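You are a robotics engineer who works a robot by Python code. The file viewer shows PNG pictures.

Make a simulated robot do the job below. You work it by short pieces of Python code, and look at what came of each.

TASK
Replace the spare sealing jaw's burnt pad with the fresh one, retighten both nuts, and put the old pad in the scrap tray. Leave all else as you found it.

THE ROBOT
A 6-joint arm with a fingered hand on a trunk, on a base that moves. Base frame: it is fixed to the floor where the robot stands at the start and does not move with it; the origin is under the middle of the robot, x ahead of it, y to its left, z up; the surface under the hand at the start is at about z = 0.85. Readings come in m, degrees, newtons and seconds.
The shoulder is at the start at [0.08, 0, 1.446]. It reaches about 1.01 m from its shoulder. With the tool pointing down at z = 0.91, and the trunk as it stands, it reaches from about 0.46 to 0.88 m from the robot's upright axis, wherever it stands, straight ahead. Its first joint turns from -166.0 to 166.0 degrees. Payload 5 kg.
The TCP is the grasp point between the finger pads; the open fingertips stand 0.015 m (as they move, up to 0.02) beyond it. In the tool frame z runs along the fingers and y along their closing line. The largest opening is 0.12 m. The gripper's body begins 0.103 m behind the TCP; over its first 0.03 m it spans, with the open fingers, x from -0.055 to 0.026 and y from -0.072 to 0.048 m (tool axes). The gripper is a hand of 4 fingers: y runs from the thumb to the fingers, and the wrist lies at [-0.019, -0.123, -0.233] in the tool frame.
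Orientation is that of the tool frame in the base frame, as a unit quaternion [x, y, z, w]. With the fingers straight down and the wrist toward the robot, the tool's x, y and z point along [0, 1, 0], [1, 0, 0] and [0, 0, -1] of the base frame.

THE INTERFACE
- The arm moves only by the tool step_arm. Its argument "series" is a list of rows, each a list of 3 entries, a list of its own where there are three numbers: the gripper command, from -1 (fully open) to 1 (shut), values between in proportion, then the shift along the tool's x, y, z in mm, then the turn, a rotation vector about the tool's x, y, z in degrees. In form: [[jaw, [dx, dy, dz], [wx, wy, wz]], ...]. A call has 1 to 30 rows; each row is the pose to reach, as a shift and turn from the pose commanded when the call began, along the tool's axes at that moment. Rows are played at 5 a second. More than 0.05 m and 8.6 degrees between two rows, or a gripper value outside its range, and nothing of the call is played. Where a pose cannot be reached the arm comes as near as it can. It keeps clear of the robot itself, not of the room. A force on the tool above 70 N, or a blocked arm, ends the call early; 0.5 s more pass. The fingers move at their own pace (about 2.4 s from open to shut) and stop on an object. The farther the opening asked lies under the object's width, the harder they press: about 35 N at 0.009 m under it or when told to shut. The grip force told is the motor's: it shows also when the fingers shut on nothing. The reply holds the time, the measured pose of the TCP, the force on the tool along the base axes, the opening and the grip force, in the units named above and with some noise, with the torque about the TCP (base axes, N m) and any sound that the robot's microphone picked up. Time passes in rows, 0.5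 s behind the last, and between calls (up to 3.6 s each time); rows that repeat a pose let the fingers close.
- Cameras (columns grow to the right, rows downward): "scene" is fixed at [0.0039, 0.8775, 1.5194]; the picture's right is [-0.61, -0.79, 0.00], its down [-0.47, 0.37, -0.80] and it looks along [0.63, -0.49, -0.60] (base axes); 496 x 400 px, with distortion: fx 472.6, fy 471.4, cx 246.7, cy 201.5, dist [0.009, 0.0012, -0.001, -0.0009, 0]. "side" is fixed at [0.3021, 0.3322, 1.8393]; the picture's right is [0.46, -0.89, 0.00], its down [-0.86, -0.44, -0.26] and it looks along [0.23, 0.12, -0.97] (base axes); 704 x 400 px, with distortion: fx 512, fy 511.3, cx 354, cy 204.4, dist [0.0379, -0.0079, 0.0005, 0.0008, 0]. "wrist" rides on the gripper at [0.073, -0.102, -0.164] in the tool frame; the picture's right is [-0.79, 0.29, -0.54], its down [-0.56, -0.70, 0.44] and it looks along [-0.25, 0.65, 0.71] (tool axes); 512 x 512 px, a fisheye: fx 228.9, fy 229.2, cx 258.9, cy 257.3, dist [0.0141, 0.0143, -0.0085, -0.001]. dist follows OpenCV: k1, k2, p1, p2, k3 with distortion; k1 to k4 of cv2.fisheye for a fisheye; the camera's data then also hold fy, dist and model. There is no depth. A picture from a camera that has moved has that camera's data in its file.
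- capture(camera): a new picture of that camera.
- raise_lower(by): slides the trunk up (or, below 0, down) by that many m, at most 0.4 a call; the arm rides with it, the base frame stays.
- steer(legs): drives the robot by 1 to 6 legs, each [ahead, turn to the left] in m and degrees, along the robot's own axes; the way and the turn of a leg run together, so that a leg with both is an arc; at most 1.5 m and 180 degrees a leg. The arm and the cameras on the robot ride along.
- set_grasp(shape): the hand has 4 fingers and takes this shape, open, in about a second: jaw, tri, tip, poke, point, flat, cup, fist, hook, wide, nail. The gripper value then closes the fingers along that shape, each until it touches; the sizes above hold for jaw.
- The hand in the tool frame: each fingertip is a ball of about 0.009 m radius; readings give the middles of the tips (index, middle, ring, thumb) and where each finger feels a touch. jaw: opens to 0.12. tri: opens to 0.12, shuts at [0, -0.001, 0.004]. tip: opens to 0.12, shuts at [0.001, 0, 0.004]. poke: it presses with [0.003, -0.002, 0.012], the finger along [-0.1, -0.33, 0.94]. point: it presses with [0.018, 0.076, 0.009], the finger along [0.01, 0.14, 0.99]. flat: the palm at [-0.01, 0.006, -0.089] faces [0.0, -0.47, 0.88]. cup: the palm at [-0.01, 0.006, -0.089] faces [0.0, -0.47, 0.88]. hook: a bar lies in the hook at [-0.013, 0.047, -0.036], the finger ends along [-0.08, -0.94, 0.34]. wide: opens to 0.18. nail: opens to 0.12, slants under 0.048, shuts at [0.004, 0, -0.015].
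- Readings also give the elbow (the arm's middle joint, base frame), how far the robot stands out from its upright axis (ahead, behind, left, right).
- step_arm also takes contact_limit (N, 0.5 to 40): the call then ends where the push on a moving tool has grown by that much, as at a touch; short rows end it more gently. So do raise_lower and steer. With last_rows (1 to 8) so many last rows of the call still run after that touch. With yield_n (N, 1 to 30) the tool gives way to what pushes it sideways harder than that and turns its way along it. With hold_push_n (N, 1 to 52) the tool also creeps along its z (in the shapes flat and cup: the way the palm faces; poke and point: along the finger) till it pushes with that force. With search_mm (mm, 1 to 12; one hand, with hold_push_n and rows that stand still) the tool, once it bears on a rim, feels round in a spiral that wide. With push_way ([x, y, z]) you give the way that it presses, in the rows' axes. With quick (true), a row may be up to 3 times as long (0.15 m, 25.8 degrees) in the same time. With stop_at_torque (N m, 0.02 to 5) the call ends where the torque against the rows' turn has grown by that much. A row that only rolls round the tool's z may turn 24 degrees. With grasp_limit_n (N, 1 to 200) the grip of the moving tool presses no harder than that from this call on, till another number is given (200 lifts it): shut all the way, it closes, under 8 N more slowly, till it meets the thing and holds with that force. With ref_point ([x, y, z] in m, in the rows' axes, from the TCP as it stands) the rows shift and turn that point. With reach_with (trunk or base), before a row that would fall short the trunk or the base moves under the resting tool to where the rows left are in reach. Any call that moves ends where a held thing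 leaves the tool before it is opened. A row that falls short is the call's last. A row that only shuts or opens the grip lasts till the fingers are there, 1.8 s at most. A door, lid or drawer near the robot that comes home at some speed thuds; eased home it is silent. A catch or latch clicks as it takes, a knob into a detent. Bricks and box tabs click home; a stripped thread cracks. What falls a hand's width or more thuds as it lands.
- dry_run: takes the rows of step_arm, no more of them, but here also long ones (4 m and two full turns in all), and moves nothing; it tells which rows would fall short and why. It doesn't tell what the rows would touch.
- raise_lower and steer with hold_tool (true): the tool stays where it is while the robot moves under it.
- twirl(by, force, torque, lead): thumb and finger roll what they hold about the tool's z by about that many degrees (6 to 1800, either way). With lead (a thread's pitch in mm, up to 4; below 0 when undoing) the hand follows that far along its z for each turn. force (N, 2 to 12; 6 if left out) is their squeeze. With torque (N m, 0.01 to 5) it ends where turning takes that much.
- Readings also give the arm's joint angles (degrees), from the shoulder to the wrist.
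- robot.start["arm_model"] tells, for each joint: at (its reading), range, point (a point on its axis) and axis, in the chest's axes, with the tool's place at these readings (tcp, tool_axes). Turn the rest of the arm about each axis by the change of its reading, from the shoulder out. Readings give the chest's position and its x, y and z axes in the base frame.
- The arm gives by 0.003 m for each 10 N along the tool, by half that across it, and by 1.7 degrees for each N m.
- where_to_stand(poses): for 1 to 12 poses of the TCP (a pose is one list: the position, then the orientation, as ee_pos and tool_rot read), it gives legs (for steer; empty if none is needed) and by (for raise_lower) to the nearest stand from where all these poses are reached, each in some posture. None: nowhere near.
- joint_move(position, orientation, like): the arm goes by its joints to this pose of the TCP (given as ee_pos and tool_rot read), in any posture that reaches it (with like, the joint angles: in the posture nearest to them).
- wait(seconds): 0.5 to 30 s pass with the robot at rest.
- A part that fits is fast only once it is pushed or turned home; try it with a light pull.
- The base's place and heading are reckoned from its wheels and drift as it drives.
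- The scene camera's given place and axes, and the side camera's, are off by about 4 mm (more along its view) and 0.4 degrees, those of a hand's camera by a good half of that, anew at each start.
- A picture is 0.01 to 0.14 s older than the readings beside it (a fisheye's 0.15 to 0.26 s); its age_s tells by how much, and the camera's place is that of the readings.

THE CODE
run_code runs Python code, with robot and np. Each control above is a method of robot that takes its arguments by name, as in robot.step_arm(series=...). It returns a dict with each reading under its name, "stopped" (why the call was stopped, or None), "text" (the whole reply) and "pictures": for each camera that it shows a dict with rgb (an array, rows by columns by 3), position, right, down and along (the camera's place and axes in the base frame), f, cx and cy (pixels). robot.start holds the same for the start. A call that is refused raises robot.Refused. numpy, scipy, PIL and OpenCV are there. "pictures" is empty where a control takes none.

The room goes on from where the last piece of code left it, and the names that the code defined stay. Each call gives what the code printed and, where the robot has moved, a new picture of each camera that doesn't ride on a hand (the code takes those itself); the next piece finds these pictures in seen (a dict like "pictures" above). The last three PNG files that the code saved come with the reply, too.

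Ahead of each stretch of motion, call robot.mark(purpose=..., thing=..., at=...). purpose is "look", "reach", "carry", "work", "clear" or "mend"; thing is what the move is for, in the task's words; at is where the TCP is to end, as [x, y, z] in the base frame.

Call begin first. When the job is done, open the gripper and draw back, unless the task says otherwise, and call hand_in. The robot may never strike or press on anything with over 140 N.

Request:
begin()

```text
The code runs in /workdir/runs/start0.
clock: 0.0
ee_pos: [0.6859, 0.1998, 1.0521]
tool_rot: [0.707, 0.707, 0.0, 0.0]
wrist_force: [0.2, 0.2, 0.2]
torque: [0.03, -0.04, 0.01]
width: 0.1194
finger_force: 0.0
shape: jaw
fingertips: [[0.0073, 0.0678, 0.0048], [-0.0138, 0.0687, 0.0047], [-0.036, 0.0692, -0.0002], [-0.0001, -0.0688, 0.0022]]
joint angles: [-20.4, 27.9, 0.0, 100.3, -12.1, -93.0, 15.9]
elbow: [0.2906, 0.0802, 1.1058]
trunk travel left (down, up): [-0.725, 0.115]
robot x, y, heading: [-0.0002, 0.0015, 0.2]
stands out: [0.778, 0.296, 0.338, 0.338]
chest position: [0.0005, 0.0008, 1.4464]
chest axes: [[1.0, 0.0, -0.0001], [0.0, 1.0, -0.0001], [0.0001, 0.0001, 1.0]]
at 0 s; pictures: scene, side
```

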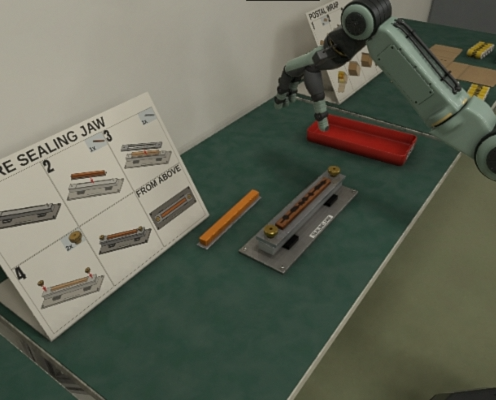

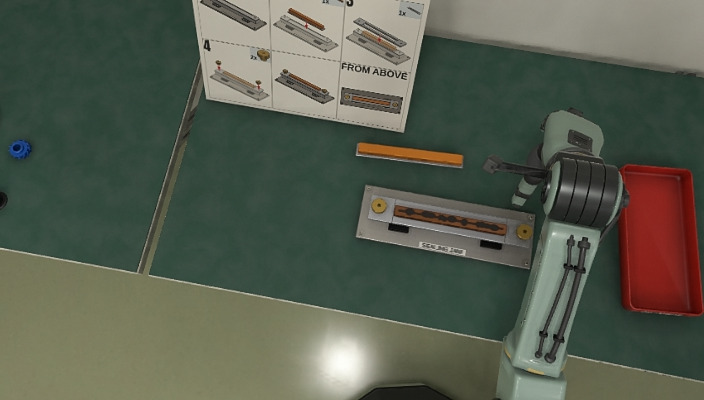

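```python
import numpy as np, cv2, json
from PIL import Image
print(robot.start.keys())
for k,v in robot.start.items():
    if k!='pictures': print(k, v)
P=robot.start['pictures']
for c in P:
    print(c,{k:v for k,v in P[c].items() if k!='rgb'})
r=robot.capture(camera='wrist')
print(r.keys())
w=r['pictures']['wrist']
print({k:v for k,v in w.items() if k!='rgb'})
def save(name,rgb,box=None,s=1):
    im=Image.fromarray(np.asarray(rgb).astype(np.uint8))
    if box: im=im.crop(box)
    im=im.resize((int(im.width*s),int(im.height*s)),Image.BICUBIC)
    im.save(name)
save('w.png',w['rgb'],s=2)
save('a.png',P['scene']['rgb'],(0,80,250,350),4)
save('b.png',P['side']['rgb'],(330,120,570,290),5)
```

```text
dict_keys(['stopped', 'text', 'clock', 'ee_pos', 'tool_rot', 'wrist_force', 'torque', 'width', 'finger_force', 'shape', 'fingertips', 'joint angles', 'elbow', 'trunk travel left (down, up)', 'robot x, y, heading', 'stands out', 'chest position', 'chest axes', 'pictures', 'arm_model'])
stopped None
text clock: 0.0
ee_pos: [0.6859, 0.1998, 1.0521]
tool_rot: [0.707, 0.707, 0.0, 0.0]
wrist_force: [0.2, 0.2, 0.2]
torque: [0.03, -0.04, 0.01]
width: 0.1194
finger_force: 0.0
shape: jaw
fingertips: [[0.0073, 0.0678, 0.0048], [-0.0138, 0.0687, 0.0047], [-0.036, 0.0692, -0.0002], [-0.0001, -0.0688, 0.0022]]
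joint angles: [-20.4, 27.9, 0.0, 100.3, -12.1, -93.0, 15.9]
elbow: [0.2906, 0.0802, 1.1058]
trunk travel left (down, up): [-0.725, 0.115]
robot x, y, heading: [-0.0002, 0.0015, 0.2]
stands out: [0.778, 0.296, 0.338, 0.338]
chest position: [0.0005, 0.0008, 1.4464]
chest axes: [[1.0, 0.0, -0.0001], [0.0, 1.0, -0.0001], [0.0001, 0.0001, 1.0]]
clock 0.0
ee_pos [0.6859, 0.1998, 1.0521]
tool_rot [0.707, 0.707, 0.0, 0.0]
wrist_force [0.2, 0.2, 0.2]
torque [0.03, -0.04, 0.01]
width 0.1194
finger_force 0.0
shape jaw
fingertips [[0.0073, 0.0678, 0.0048], [-0.0138, 0.0687, 0.0047], [-0.036, 0.0692, -0.0002], [-0.0001, -0.0688, 0.0022]]
joint angles [-20.4, 27.9, 0.0, 100.3, -12.1, -93.0, 15.9]
elbow [0.2906, 0.0802, 1.1058]
trunk travel left (down, up) [-0.725, 0.115]
robot x, y, heading [-0.0002, 0.0015, 0.2]
stands out [0.778, 0.296, 0.338, 0.338]
chest position [0.0005, 0.0008, 1.4464]
chest axes [[1.0, 0.0, -0.0001], [0.0, 1.0, -0.0001], [0.0001, 0.0001, 1.0]]
arm_model {'at': [-20.36, 27.94, 0.0, 100.33, -12.09, -92.96, 15.87], 'range': [[-164.0, 164.0], [-66.0, 124.0], [0.0, 0.0], [2.0, 147.0], [-164.0, 164.0], [-115.0, 115.0], [-172.0, 172.0]], 'point': [[0.0799, -0.0001, 0.1051], [0.0799, -0.0001, 0.0001], [0.1335, 0.0198, -0.1078], [0.2908, 0.0782, -0.3414], [0.3933, 0.1163, -0.3044], [0.5634, 0.1794, -0.1613], [0.6055, 0.1794, -0.2172]], 'axis': [[0.0001, 0.0001, -1.0], [0.348, -0.9375, 0.0], [0.0, 0.0, 0.0], [0.348, -0.9375, 0.0], [0.736, 0.2732, 0.6195], [0.2186, -0.9619, 0.1645], [0.6019, 0.0002, -0.7986]], 'slides': [False, False, False, False, False, False, False], 'tcp': [0.6864, 0.1989, -0.3943], 'tool_axes': [[-0.0002, 1.0, 0.0001], [1.0, 0.0002, 0.0001], [0.0001, 0.0001, -1.0]]}
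scene {'position': array([0.0039, 0.8775, 1.5194]), 'right': array([-0.6119, -0.791 ,  0.    ]), 'down': array([-0.472 ,  0.3651, -0.8024]), 'along': array([ 0.6347, -0.491 , -0.5967]), 'f': 472.6, 'cx': 246.7, 'cy': 201.5, 'fy': 471.4, 'dist': array([ 0.009 ,  0.0012, -0.001 , -0.0009,  0.    ]), 'model': 'radial', 'age_s': 0.064}
wrist {'position': array([0.5849, 0.272 , 1.2169]), 'right': array([ 0.2876, -0.7893,  0.5424]), 'down': array([-0.7003, -0.5597, -0.4432]), 'along': array([ 0.6534, -0.2525, -0.7137]), 'f': 228.9, 'cx': 258.9, 'cy': 257.3, 'fy': 229.2, 'dist': array([ 0.0141,  0.0143, -0.0085, -0.001 ]), 'model': 'fisheye', 'age_s': 0.175}
side {'position': array([0.3021, 0.3322, 1.8393]), 'right': array([ 0.4588, -0.8885,  0.    ]), 'down': array([-0.8585, -0.4433, -0.2576]), 'along': array([ 0.2289,  0.1182, -0.9663]), 'f': 512.0, 'cx': 354.0, 'cy': 204.4, 'fy': 511.3, 'dist': array([ 0.0379, -0.0079,  0.0005,  0.0008,  0.    ]), 'model': 'radial', 'age_s': 0.119}
dict_keys(['stopped', 'text', 'taken', 'pictures'])
{'position': array([0.5849, 0.272 , 1.2169]), 'right': array([ 0.2876, -0.7893,  0.5424]), 'down': array([-0.7003, -0.5597, -0.4432]), 'along': array([ 0.6534, -0.2525, -0.7137]), 'f': 228.9, 'cx': 258.9, 'cy': 257.3, 'fy': 229.2, 'dist': array([ 0.0141,  0.0143, -0.0085, -0.001 ]), 'model': 'fisheye', 'age_s': 0.175}
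at 0 s; pictures: w.png, a.png, b.png
```

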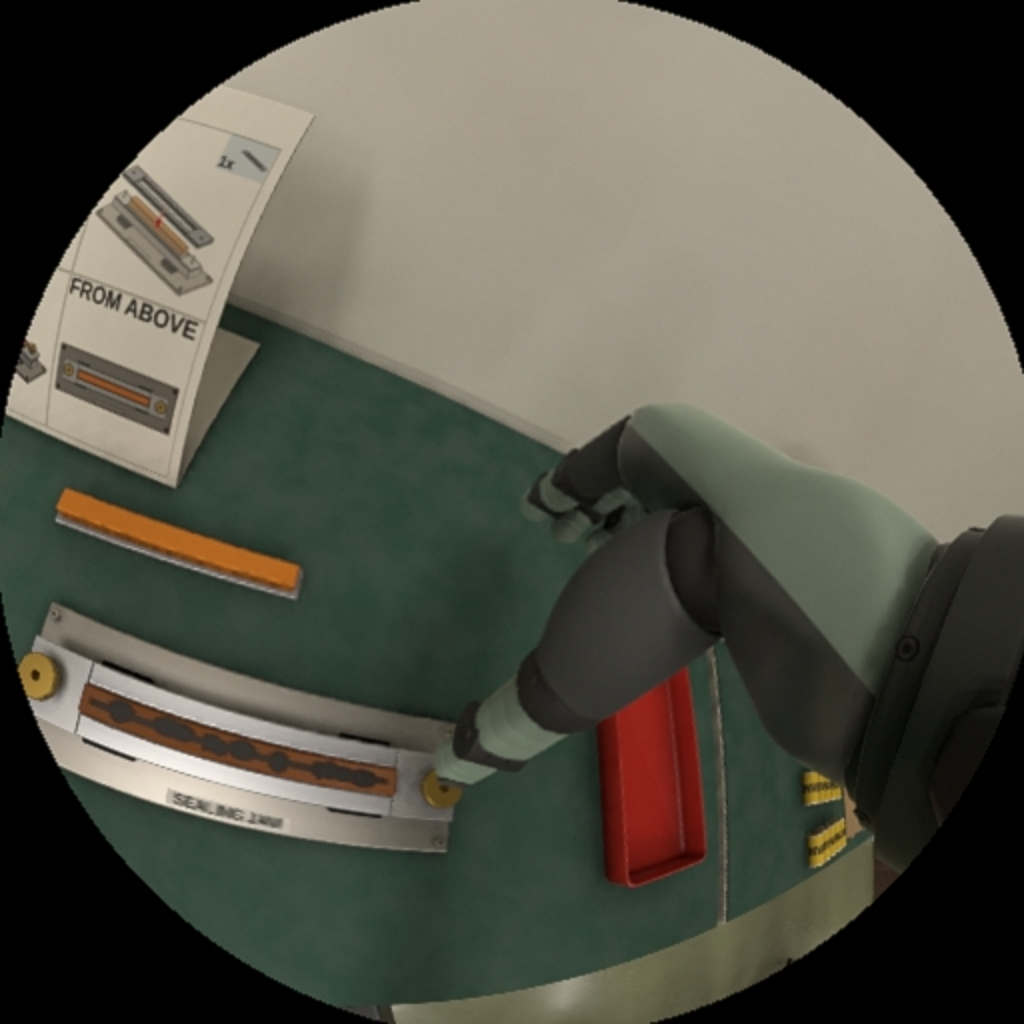

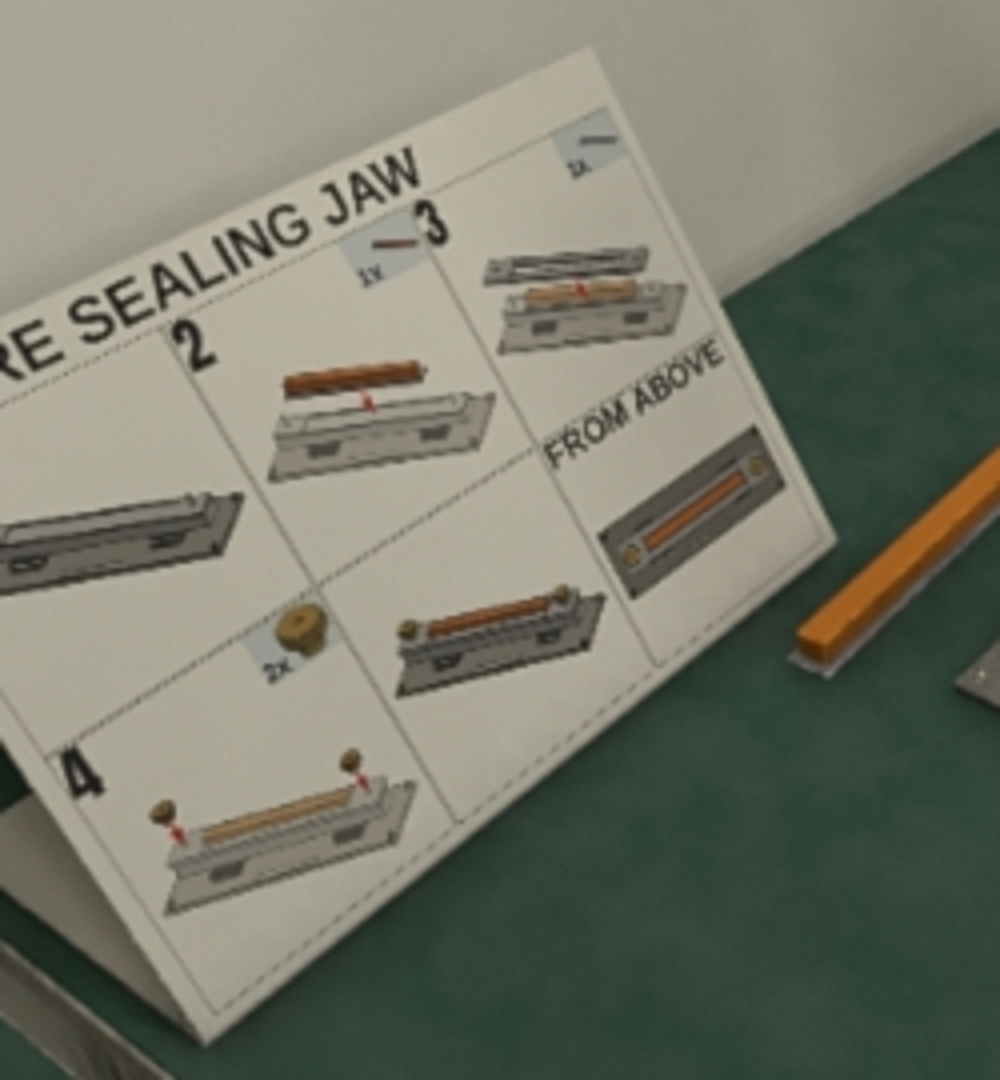

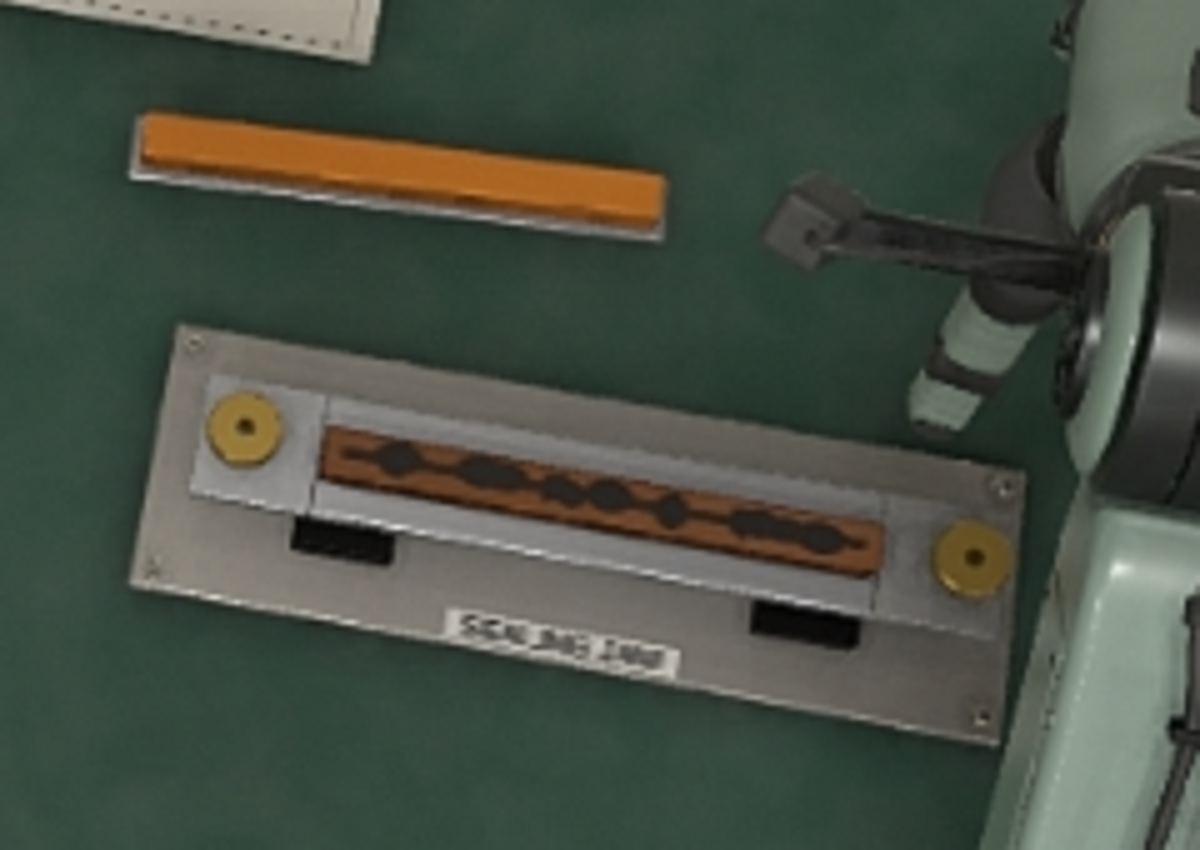

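```python
def cap(cam,n=6):
    ims=[]
    for i in range(n):
        p=robot.capture(camera=cam)['pictures'][cam]
        ims.append(np.asarray(p['rgb']).astype(np.float32))
    p=dict(p); p['rgb']=np.mean(ims,0)
    return p
S0=cap('scene',10); D0=cap('side',10); W0=cap('wrist',10)
def save(name,rgb,box=None,s=1,gain=1.0):
    a=np.clip(np.asarray(rgb).astype(np.float32)*gain,0,255)
    if box: a=a[box[1]:box[3],box[0]:box[2]]
    a=cv2.resize(a,None,fx=s,fy=s,interpolation=cv2.INTER_CUBIC)
    Image.fromarray(np.clip(a,0,255).astype(np.uint8)).save(name)
save('a.png',S0['rgb'],(190,155,370,285),7,1.4)
save('b.png',D0['rgb'],(190,0,440,135),5,1.2)
save('c.png',W0['rgb'],(0,230,250,440),5,1.2)
print(robot.capture(camera='side')['text'])
```

```text
taken
at 0 s; pictures: a.png, b.png, c.png
```

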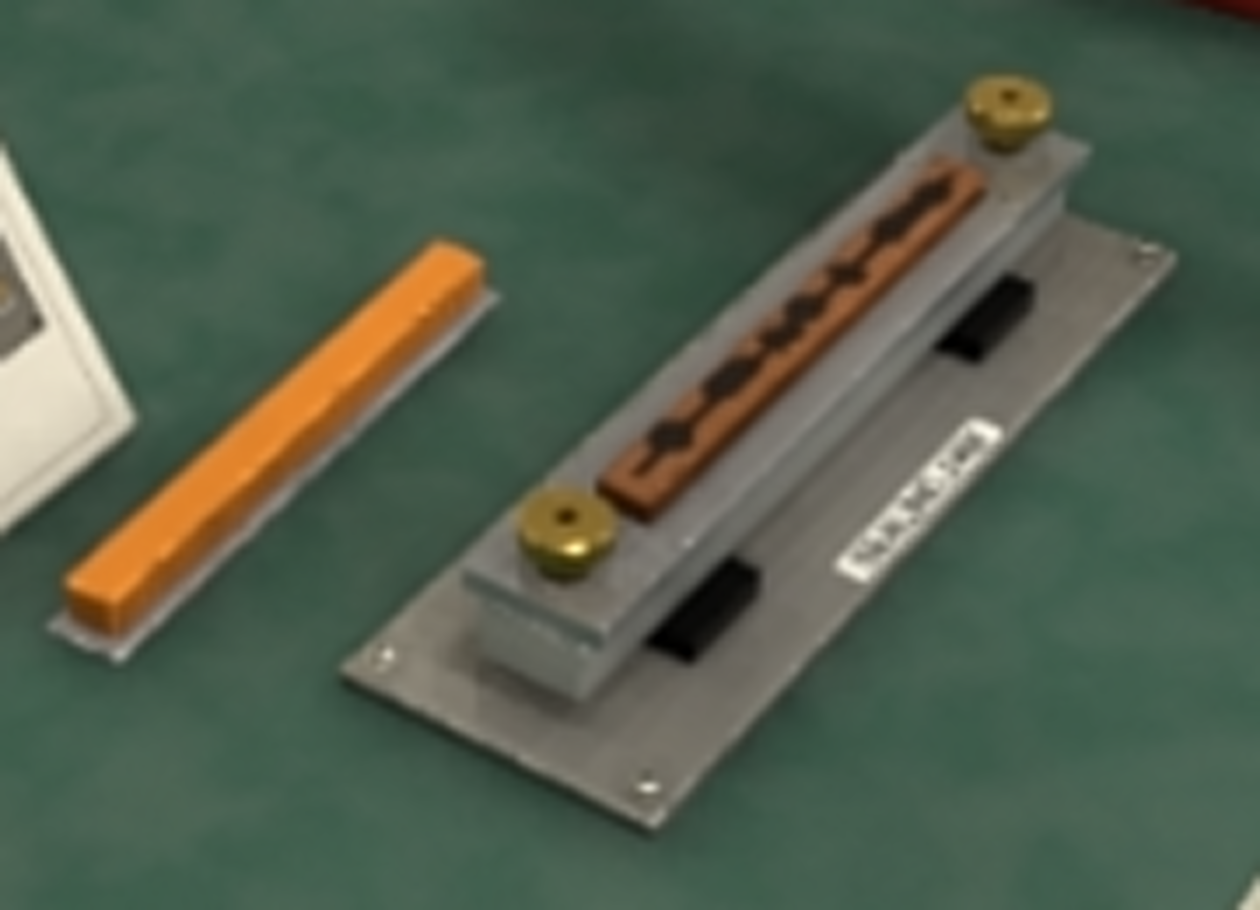

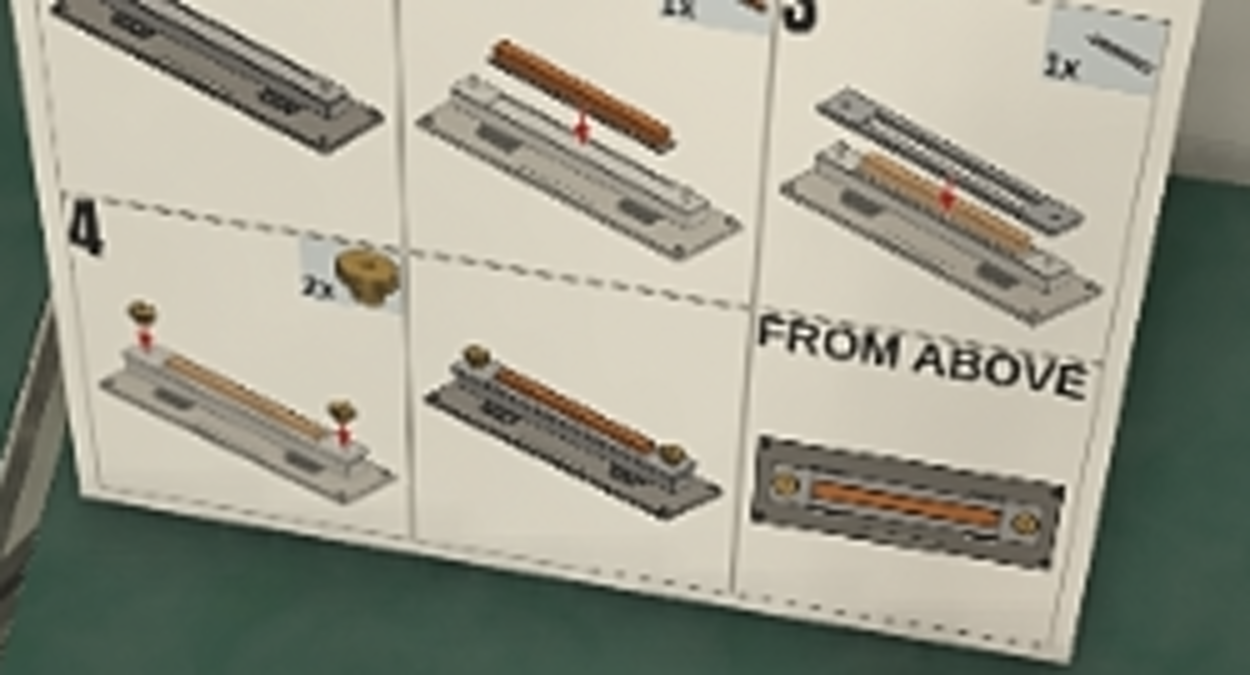

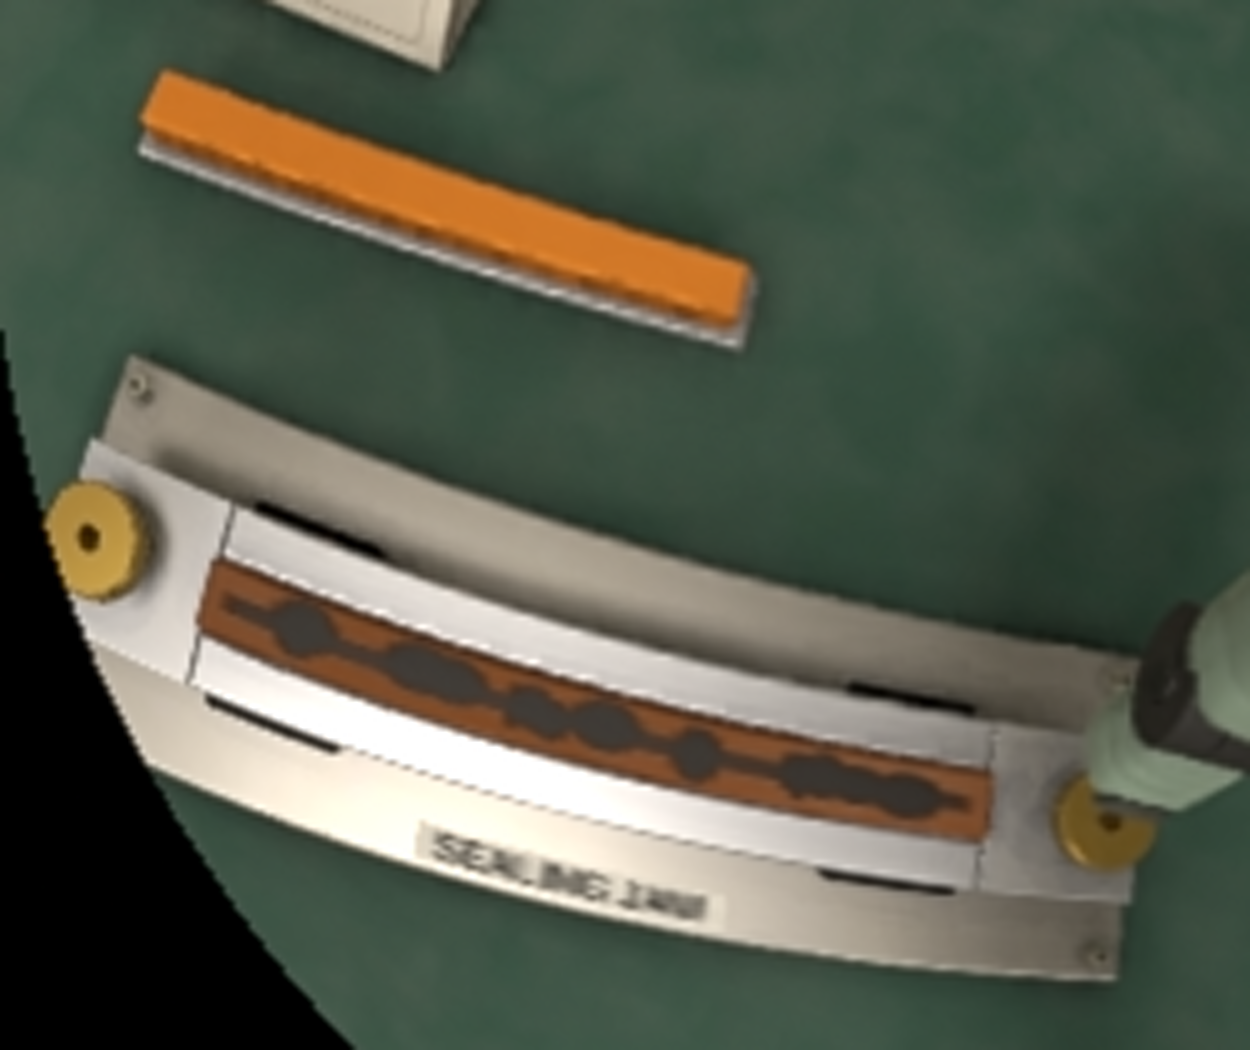

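```python
from scipy.spatial.transform import Rotation as Rot
from scipy.optimize import least_squares
def KD(p):
    return np.array([[p['f'],0,p['cx']],[0,p['fy'],p['cy']],[0,0,1.]]),np.array(p['dist'],float)
def Rcam(p):
    M=np.array([p['right'],p['down'],p['along']],float)
    U,_,V=np.linalg.svd(M); return U@V
def proj(p,X):
    X=np.atleast_2d(np.asarray(X,float)); K,D=KD(p)
    C=(X-p['position'])@Rcam(p).T
    if p['model']=='fisheye':
        r=np.hypot(C[:,0],C[:,1]); th=np.arctan2(r,C[:,2])
        td=th*(1+D[0]*th**2+D[1]*th**4+D[2]*th**6+D[3]*th**8)
        s=td/np.maximum(r,1e-12)
        return np.c_[K[0,0]*s*C[:,0]+K[0,2],K[1,1]*s*C[:,1]+K[1,2]]
    return cv2.projectPoints(C,np.zeros(3),np.zeros(3),K,D)[0].reshape(-1,2)
def ray(p,uv):
    K,D=KD(p)
    if p['model']=='fisheye':
        x=(uv[0]-K[0,2])/K[0,0]; y=(uv[1]-K[1,2])/K[1,1]; td=np.hypot(x,y); th=td
        for i in range(30): th=td/(1+D[0]*th**2+D[1]*th**4+D[2]*th**6+D[3]*th**8)
        d=np.array([np.sin(th)*x/td,np.sin(th)*y/td,np.cos(th)])
    else:
        n=cv2.undistortPoints(np.array([[uv]],float),K,D).ravel(); d=np.array([n[0],n[1],1.])
    d=Rcam(p).T@d; return d/np.linalg.norm(d)
def onz(p,uv,z):
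    d=ray(p,uv); return p['position']+d*(z-p['position'][2])/d[2]
def tri(obs):
    A=np.zeros((3,3)); b=np.zeros(3)
    for p,uv in obs:
        d=ray(p,uv); M=np.eye(3)-np.outer(d,d); A+=M; b+=M@p['position']
    X=np.linalg.solve(A,b)
    return X,[np.round(proj(p,X)[0]-uv,1) for p,uv in obs]
def uz(box,s): return lambda u,v: np.array([box[0]+(u+.5)/s-.5,box[1]+(v+.5)/s-.5])
d=uz((330,120),5); s=uz((190,155),7); w=uz((0,230),5)
F={'nutL':[(D0,d(246,427)),(S0,s(567,516)),(W0,w(89,537))],
'nutR':[(D0,d(974,557)),(S0,s(1010,96)),(W0,w(1110,822))],
'scrFL':[(D0,d(194,344)),(S0,s(384,657)),(W0,w(138,386))],
'scrNL':[(D0,d(153,569)),(S0,s(648,787))],
'scrNR':[(D0,d(982,715)),(S0,s(1145,250)),(W0,w(1098,955))],
'scrFR':[(D0,d(1003,487)),(W0,w(1120,680))],
'frFL':[(D0,d(210,374)),(S0,s(465,572)),(W0,w(93,438))],
'frNL':[(D0,d(190,492)),(S0,s(605,638))],
'frNR':[(D0,d(993,640)),(S0,s(1090,147)),(W0,w(1131,903))],
'newFL':[(D0,d(147,112)),(S0,s(66,580)),(W0,w(165,69))],
'newNL':[(D0,d(141,153)),(S0,s(110,600)),(W0,w(141,120))],
'newFR':[(D0,d(667,176)),(S0,s(441,239)),(W0,w(753,264))],
'newNR':[(D0,d(662,218)),(S0,s(484,259)),(W0,w(738,320))],
'nbNL':[(D0,d(130,178)),(S0,s(121,657)),(W0,w(139,152))],
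'nbNR':[(D0,d(663,239)),(S0,s(500,295)),(W0,w(743,348))],
'oldFL':[(D0,d(328,424)),(S0,s(599,482)),(W0,w(218,560))],
'oldNL':[(D0,d(322,468)),(S0,s(645,505)),(W0,w(197,630))],
'oldFR':[(D0,d(886,522)),(S0,s(942,155)),(W0,w(994,773))],
'oldNR':[(D0,d(880,566)),(S0,s(986,175)),(W0,w(987,840))],
}
T={}
for k,o in F.items():
    X,e=tri(o); T[k]=X; print(k,np.round(X,4),e)
ax=T['nutR']-T['nutL']; print(np.linalg.norm(ax),np.degrees(np.arctan2(ax[1],ax[0])))
```

```text
nutL [0.5412 0.4017 0.9195] [array([ 1. , -0.1]), array([0.2, 0.5]), array([-1.1, -0.7])]
nutR [0.6173 0.1451 0.9227] [array([0.6, 0.1]), array([ 0.1, -0.1]), array([-0.9, -0.2])]
scrFL [0.5772 0.4399 0.8614] [array([ 0.9, -0. ]), array([0. , 0.4]), array([-0.8, -0.5])]
scrNL [0.4876 0.4145 0.8636] [array([-0.1, -0.4]), array([0.4, 0.1])]
scrNR [0.5816 0.1068 0.863 ] [array([0.5, 0.2]), array([ 0. , -0.2]), array([-0.8, -0.2])]
scrFR [0.667  0.1353 0.869 ] [array([ 0.4, -0.2]), array([-0.5,  0.3])]
frFL [0.5587 0.4247 0.899 ] [array([1., 0.]), array([0. , 0.5]), array([-1. , -0.6])]
frNL [0.5125 0.412  0.9009] [array([0. , 0.1]), array([-0., -0.])]
frNR [0.599  0.1223 0.9026] [array([ 1. , -0.1]), array([ 0.1, -0.1]), array([-1.5,  0. ])]
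newFL [0.6543 0.4999 0.8696] [array([ 1.2, -0.2]), array([0.1, 0.7]), array([-1. , -0.6])]
newNL [0.6376 0.4942 0.8695] [array([ 1.2, -0.3]), array([0.5, 0.9]), array([-0.9, -1.2])]
newFR [0.724  0.3023 0.8716] [array([ 0.9, -0.1]), array([0.1, 0.2]), array([-1. , -0.3])]
newNR [0.7069 0.2968 0.8703] [array([0.8, 0.1]), array([0.3, 0.2]), array([-0.9, -0.8])]
nbNL [0.6315 0.4961 0.853 ] [array([ 1.1, -0.3]), array([0.2, 0.7]), array([-0.9, -0.6])]
nbNR [0.7053 0.2916 0.8542] [array([0.9, 0.3]), array([0. , 0.1]), array([-1. , -0.7])]
oldFL [0.5587 0.3748 0.9074] [array([1.2, 0.5]), array([0. , 0.4]), array([-1.4, -1.3])]
oldNL [0.5419 0.3702 0.9076] [array([0.7, 0.4]), array([0.6, 0.3]), array([-1., -2.])]
oldFR [0.6179 0.176  0.9114] [array([0.6, 0.5]), array([-0.3, -0.2]), array([-0.9, -0.2])]
oldNR [0.6012 0.1713 0.9107] [array([0.6, 0.8]), array([ 0.1, -0.3]), array([-1.2, -1. ])]
0.26770536270647477 -73.48526508822034
at 0 s; pictures: none, as the robot has not moved
```

```python
for i in range(3):
    p=robot.capture(camera='wrist')['pictures']['wrist']; print(p['position'],p['along'],p['right'])
def ortho(p,z,c,yaw,size=(0.9,0.6),res=0.001,gain=1.2):
    # image right = jaw axis (to robot's right), image up = away
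    e_u=np.array([np.cos(yaw),np.sin(yaw),0]); e_r=np.array([np.sin(yaw),-np.cos(yaw),0])
    W=int(size[0]/res); H=int(size[1]/res)
    a,b=np.meshgrid((np.arange(W)-W/2)*res,(H/2-np.arange(H))*res)
    X=np.array([c[0],c[1],z])+a[...,None]*e_r+b[...,None]*e_u
    uv=proj(p,X.reshape(-1,3)).reshape(H,W,2).astype(np.float32)
    im=cv2.remap(np.asarray(p['rgb'],np.float32),uv[...,0],uv[...,1],cv2.INTER_CUBIC)
    return np.clip(im*gain,0,255).astype(np.uint8)
C0=(T['nutL']+T['nutR'])/2; yaw0=np.radians(16.5)
im=ortho(D0,0.853,C0,yaw0,(1.0,0.7),0.001).copy()
for k in range(0,1000,100): cv2.line(im,(k,0),(k,699),(255,255,255),1); cv2.putText(im,str(k-500),(k+2,12),0,0.4,(255,255,0))
for k in range(50,700,100): cv2.line(im,(0,k),(999,k),(255,255,255),1); cv2.putText(im,str(350-k),(2,k-2),0,0.4,(255,255,0))
Image.fromarray(im).save('a.png')
save('b.png',W0['rgb'],(200,190,380,420),5,1.3)
save('c.png',S0['rgb'],(260,40,430,180),6,1.5)
```

```text
[0.5849 0.272  1.2169] [ 0.6534 -0.2525 -0.7137] [ 0.2876 -0.7893  0.5424]
[0.5849 0.272  1.2169] [ 0.6534 -0.2525 -0.7137] [ 0.2876 -0.7893  0.5424]
[0.5849 0.272  1.2169] [ 0.6534 -0.2525 -0.7137] [ 0.2876 -0.7893  0.5424]
at 0 s; pictures: a.png, b.png, c.png
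```

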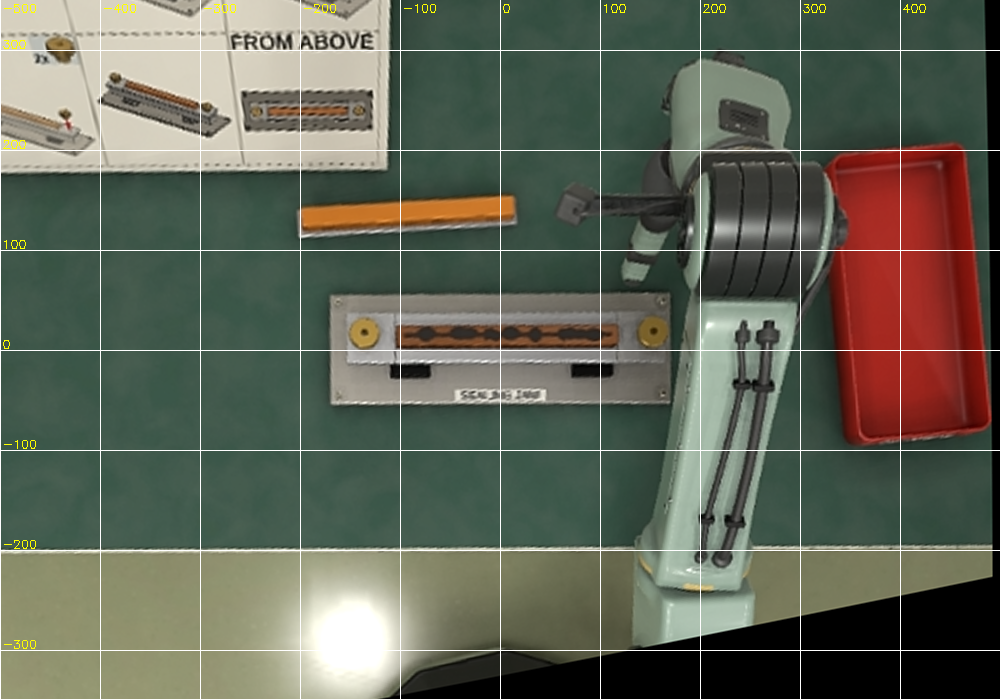

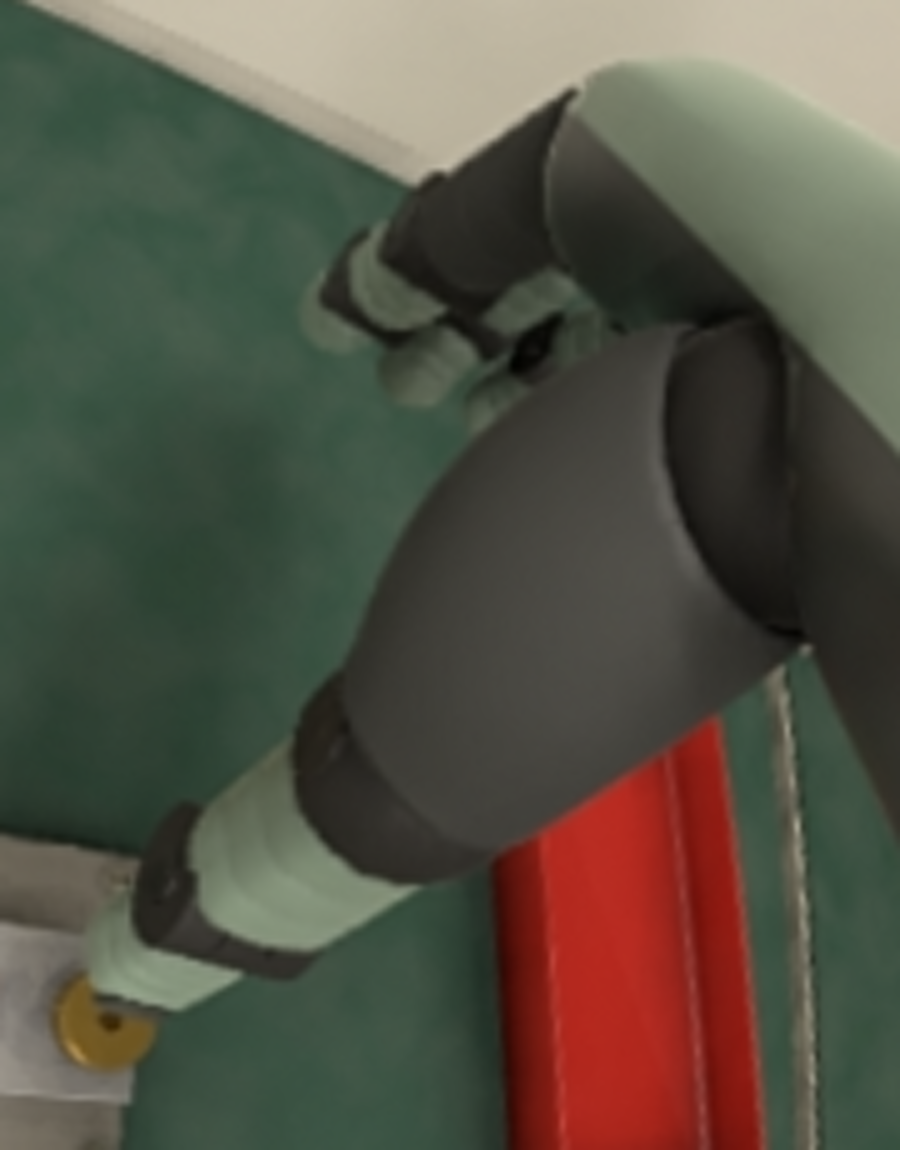

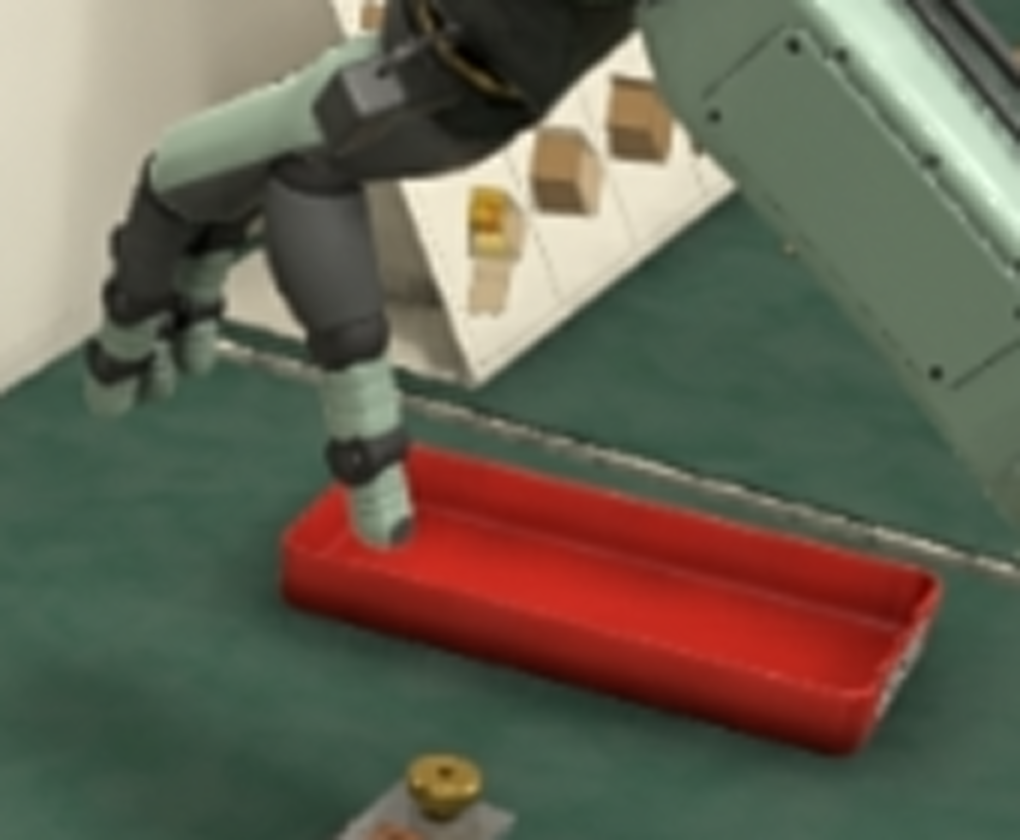

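```python
def Ryaw(deg):
    y=np.radians(deg); return np.array([[-np.sin(y),np.cos(y),0],[np.cos(y),np.sin(y),0],[0,0,-1.]]).T
class St: pass
st=St(); st.p=np.array(robot.start['ee_pos']); st.R=Ryaw(0); st.g=-1.0; st.log=[]
def gw(w): return float(np.clip(1-w/0.06,-1,1))
def row(g,p,R):
    d=st.R.T@(np.asarray(p)-st.p)*1000
    rv=np.degrees(Rot.from_matrix(st.R.T@R).as_rotvec())
    return [float(g),[float(x) for x in d],[float(x) for x in rv]]
def show(r,keys=('clock','ee_pos','tool_rot','wrist_force','torque','width','finger_force','fingertips')):
    print(r['text'])
def yaw_of(q):
    M=Rot.from_quat(q).as_matrix(); return np.degrees(np.arctan2(M[1,1],M[0,1]))
def path(wps,vmax=0.03,wmax=6.0,g=None,blend=0.03,gspan=(0,1),nmin=2):
    """wps: list of (pos, R). smooth path with rounded corners, eased timing; returns list of (g,p,R)"""
    pts=[st.p.copy()]+[np.asarray(w[0],float) for w in wps]; Rs=[st.R]+[w[1] for w in wps]
    dense=[(pts[0],0.0)]
    n=len(pts)
    for i in range(1,n):
        if i<n-1:
            l0=np.linalg.norm(pts[i]-pts[i-1]); l1=np.linalg.norm(pts[i+1]-pts[i])
            b0=min(blend,l0*0.5); b1=min(blend,l1*0.5)
            A=pts[i]+(pts[i-1]-pts[i])*b0/l0; B=pts[i]+(pts[i+1]-pts[i])*b1/l1
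            ua=i-b0/l0; ub=i+b1/l1
            p0,u0=dense[-1]
            for t in np.linspace(0,1,30)[1:]: dense.append((p0+(A-p0)*t,u0+(ua-u0)*t))
            for t in np.linspace(0,1,30)[1:]: dense.append(((1-t)**2*A+2*t*(1-t)*pts[i]+t*t*B,(1-t)**2*ua+2*t*(1-t)*i+t*t*ub))
        else:
            p0,u0=dense[-1]
            for t in np.linspace(0,1,30)[1:]: dense.append((p0+(pts[i]-p0)*t,u0+(i-u0)*t))
    Pp=np.array([x[0] for x in dense]); U=np.array([x[1] for x in dense])
    def Rat(u):
        i=min(int(u),n-2); t=u-i
        return Rs[i]@Rot.from_rotvec(Rot.from_matrix(Rs[i].T@Rs[i+1]).as_rotvec()*t).as_matrix()
    RR=[Rat(u) for u in U]
    ds=[0]+[max(np.linalg.norm(Pp[k]-Pp[k-1])/vmax,np.degrees(Rot.from_matrix(RR[k-1].T@RR[k]).magnitude())/wmax)+1e-9 for k in range(1,len(U))]
    S=np.cumsum(ds); N=max(nmin,int(np.ceil(S[-1]*1.3)))
    # trapezoid easing
    tt=np.linspace(0,1,1001); v=np.minimum(1,np.minimum(tt,1-tt)/0.22+0.05); c=np.cumsum(v); c=(c-c[0])/(c[-1]-c[0])
    out=[]; g1=st.g if g is None else g
    for k in range(1,N+1):
        f=np.interp(k/N,tt,c); s_=f*S[-1]
        p=np.array([np.interp(s_,S,Pp[:,j]) for j in range(3)]); u=np.interp(s_,S,U)
        gf=np.clip((k/N-gspan[0])/(gspan[1]-gspan[0]),0,1)
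        out.append((st.g+(g1-st.g)*gf,p,Rat(u)))
    return out
def play(seq,quiet=False,**kw):
    rows=[row(*x) for x in seq]
    r=robot.step_arm(series=rows,**kw)
    st.g=seq[-1][0]
    if r['stopped'] or 'hold_push_n' in kw or 'yield_n' in kw:
        st.p=np.array(r['ee_pos']); st.R=seq[-1][2]
    else:
        st.p=np.array(seq[-1][1],float); st.R=seq[-1][2]
    st.last=r; st.log.append((st.p.copy(),r))
    if not quiet: print(r['text']); print('cmd',np.round(st.p,4),'meas-cmd mm',np.round((np.array(r['ee_pos'])-st.p)*1000,1),'yaw',round(yaw_of(r['tool_rot']),2))
    return r
YAW=16.5
def J(a,b,z,c=None,yaw=None):
    c=C0 if c is None else c; y=np.radians(YAW if yaw is None else yaw)
    return np.array([c[0]+a*np.sin(y)+b*np.cos(y),c[1]-a*np.cos(y)+b*np.sin(y),z])
for nm,p,y in [('nutR',J(.134,0,.92),YAW),('nutL',J(-.134,0,.92),YAW),('restR',J(.134,.1,.87),YAW),('restL',J(-.22,0,.87),YAW),('frame',J(0,-.125,.865),YAW),('fresh',J(-.092,.13,.87),19.4),('tray',J(.41,.05,.87),-68),('tray2',J(.41,.05,.87),112)]:
    r=robot.dry_run(series=[row(-1,p,Ryaw(y))]); print(nm,np.round(p,3),r['text'])
```

```text
nutR [0.617 0.145 0.92 ] every row is in reach
fingertips at the last pose, as now bent (base frame): [[0.681, 0.171, 0.915], [0.688, 0.15, 0.914], [0.694, 0.129, 0.919], [0.552, 0.124, 0.917]]
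nutL [0.541 0.402 0.92 ] every row is in reach
fingertips at the last pose, as now bent (base frame): [[0.605, 0.428, 0.915], [0.612, 0.407, 0.914], [0.618, 0.386, 0.919], [0.476, 0.381, 0.917]]
restR [0.713 0.173 0.87 ] every row is in reach
fingertips at the last pose, as now bent (base frame): [[0.777, 0.199, 0.865], [0.784, 0.179, 0.864], [0.79, 0.158, 0.869], [0.648, 0.153, 0.867]]
restL [0.517 0.484 0.87 ] every row is in reach
fingertips at the last pose, as now bent (base frame): [[0.58, 0.51, 0.865], [0.587, 0.49, 0.864], [0.594, 0.469, 0.869], [0.451, 0.464, 0.867]]
frame [0.459 0.238 0.865] every row is in reach
fingertips at the last pose, as now bent (base frame): [[0.523, 0.264, 0.86], [0.53, 0.243, 0.859], [0.536, 0.222, 0.864], [0.394, 0.217, 0.862]]
fresh [0.678 0.399 0.87 ] every row is in reach
fingertips at the last pose, as now bent (base frame): [[0.74, 0.428, 0.865], [0.748, 0.407, 0.864], [0.755, 0.387, 0.869], [0.613, 0.375, 0.867]]
tray [ 0.744 -0.106  0.87 ] every row is in reach
fingertips at the last pose, as now bent (base frame): [[0.777, -0.166, 0.865], [0.757, -0.176, 0.864], [0.737, -0.184, 0.869], [0.718, -0.042, 0.867]]
tray2 [ 0.744 -0.106  0.87 ] would fall short: row 1 (row 1: the arm is stretched; short by 0.076 m and 24.0 degrees; no clear posture reaches the last pose from here; with reach_with the robot looks for a place from which the rows are in reach)
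fingertips at the last pose, as now bent (base frame): [[0.711, -0.046, 0.865], [0.731, -0.037, 0.864], [0.752, -0.029, 0.869], [0.77, -0.17, 0.867]]
at 0 s; pictures: scene, side
```

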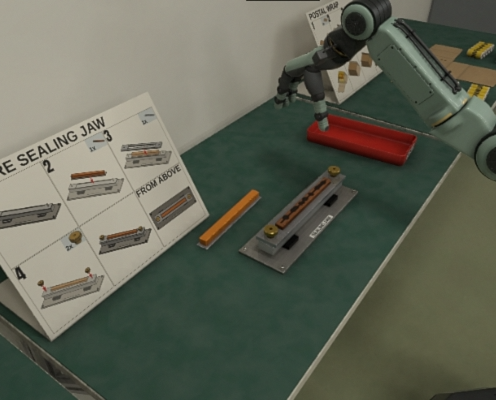

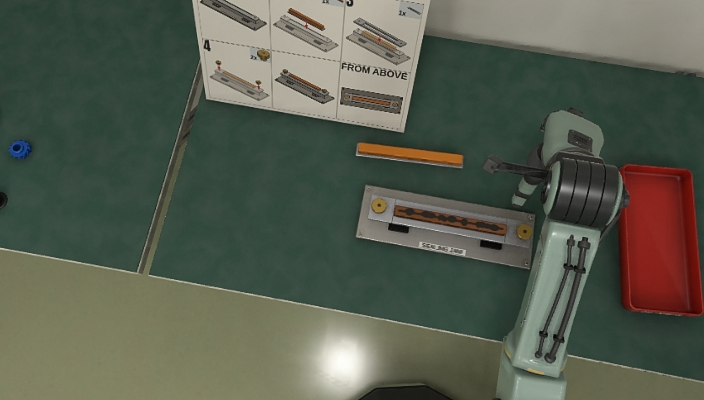

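```python
robot.mark(purpose='reach',thing='right nut',at=[0.617,0.145,0.92])
r=robot.set_grasp(shape='tip'); print(r['text'])
seq=path([(np.array([0.617,0.145,0.955]),Ryaw(YAW))],g=gw(0.05))
r=play(seq)
W1=cap('wrist',8); S1=cap('scene',6); D1=cap('side',6)
print({k:v for k,v in W1.items() if k!='rgb'})
save('a.png',W1['rgb'],None,2,1.2)
save('b.png',S1['rgb'],(280,100,390,210),8,1.5)
```

```text
clock: 0.9
ee_pos: [0.6858, 0.1998, 1.0522]
tool_rot: [0.707, 0.707, 0.0, 0.0]
wrist_force: [-0.6, 0.1, 1.4]
torque: [0.01, 0.0, -0.01]
width: 0.1162
finger_force: 0.0
shape: tip
fingertips: [[0.0006, 0.0641, 0.0048], [-0.0121, -0.0038, -0.0504], [-0.0329, -0.0074, -0.0629], [-0.0008, -0.0705, 0.0019]]
joint angles: [-20.4, 27.9, 0.0, 100.4, -12.1, -93.0, 15.9]
elbow: [0.2906, 0.0802, 1.1058]
trunk travel left (down, up): [-0.725, 0.115]
robot x, y, heading: [-0.0002, 0.0015, 0.2]
stands out: [0.763, 0.296, 0.338, 0.338]
chest position: [0.0004, 0.0008, 1.4464]
chest axes: [[1.0, 0.0, 0.0], [0.0, 1.0, -0.0001], [0.0, 0.0001, 1.0]]
clock: 2.6
ee_pos: [0.6177, 0.1447, 0.9547]
tool_rot: [0.597, 0.802, 0.0, 0.0]
wrist_force: [0.2, 0.4, -0.2]
torque: [0.03, 0.01, 0.01]
width: 0.0543
finger_force: 9.6
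shape: tip
fingertips: [[-0.0002, 0.035, 0.0052], [-0.0113, -0.0046, -0.0557], [-0.033, -0.0073, -0.0654], [-0.0001, -0.0376, 0.0034]]
joint angles: [-12.1, 11.6, 0.0, 107.8, 2.8, -82.3, -4.1]
elbow: [0.1968, 0.0237, 1.0543]
joints allow a turn about the tool's z of: [90.0, -100.0]
trunk travel left (down, up): [-0.725, 0.115]
robot x, y, heading: [-0.0002, 0.0015, 0.2]
stands out: [0.678, 0.296, 0.338, 0.338]
chest position: [0.0006, 0.0008, 1.4464]
chest axes: [[1.0, 0.0, -0.0001], [0.0, 1.0, 0.0], [0.0001, 0.0, 1.0]]
cmd [0.617 0.145 0.955] meas-cmd mm [ 0.7 -0.3 -0.3] yaw 16.67
{'position': array([0.4998, 0.1853, 1.1185]), 'right': array([ 0.5007, -0.6741,  0.5431]), 'down': array([-0.5107, -0.7365, -0.4434]), 'along': array([ 0.699 , -0.0553, -0.713 ]), 'f': 228.9, 'cx': 258.9, 'cy': 257.3, 'fy': 229.2, 'dist': array([ 0.0141,  0.0143, -0.0085, -0.001 ]), 'model': 'fisheye', 'age_s': 0.186}
at 3 s; pictures: scene, side, a.png, b.png
```

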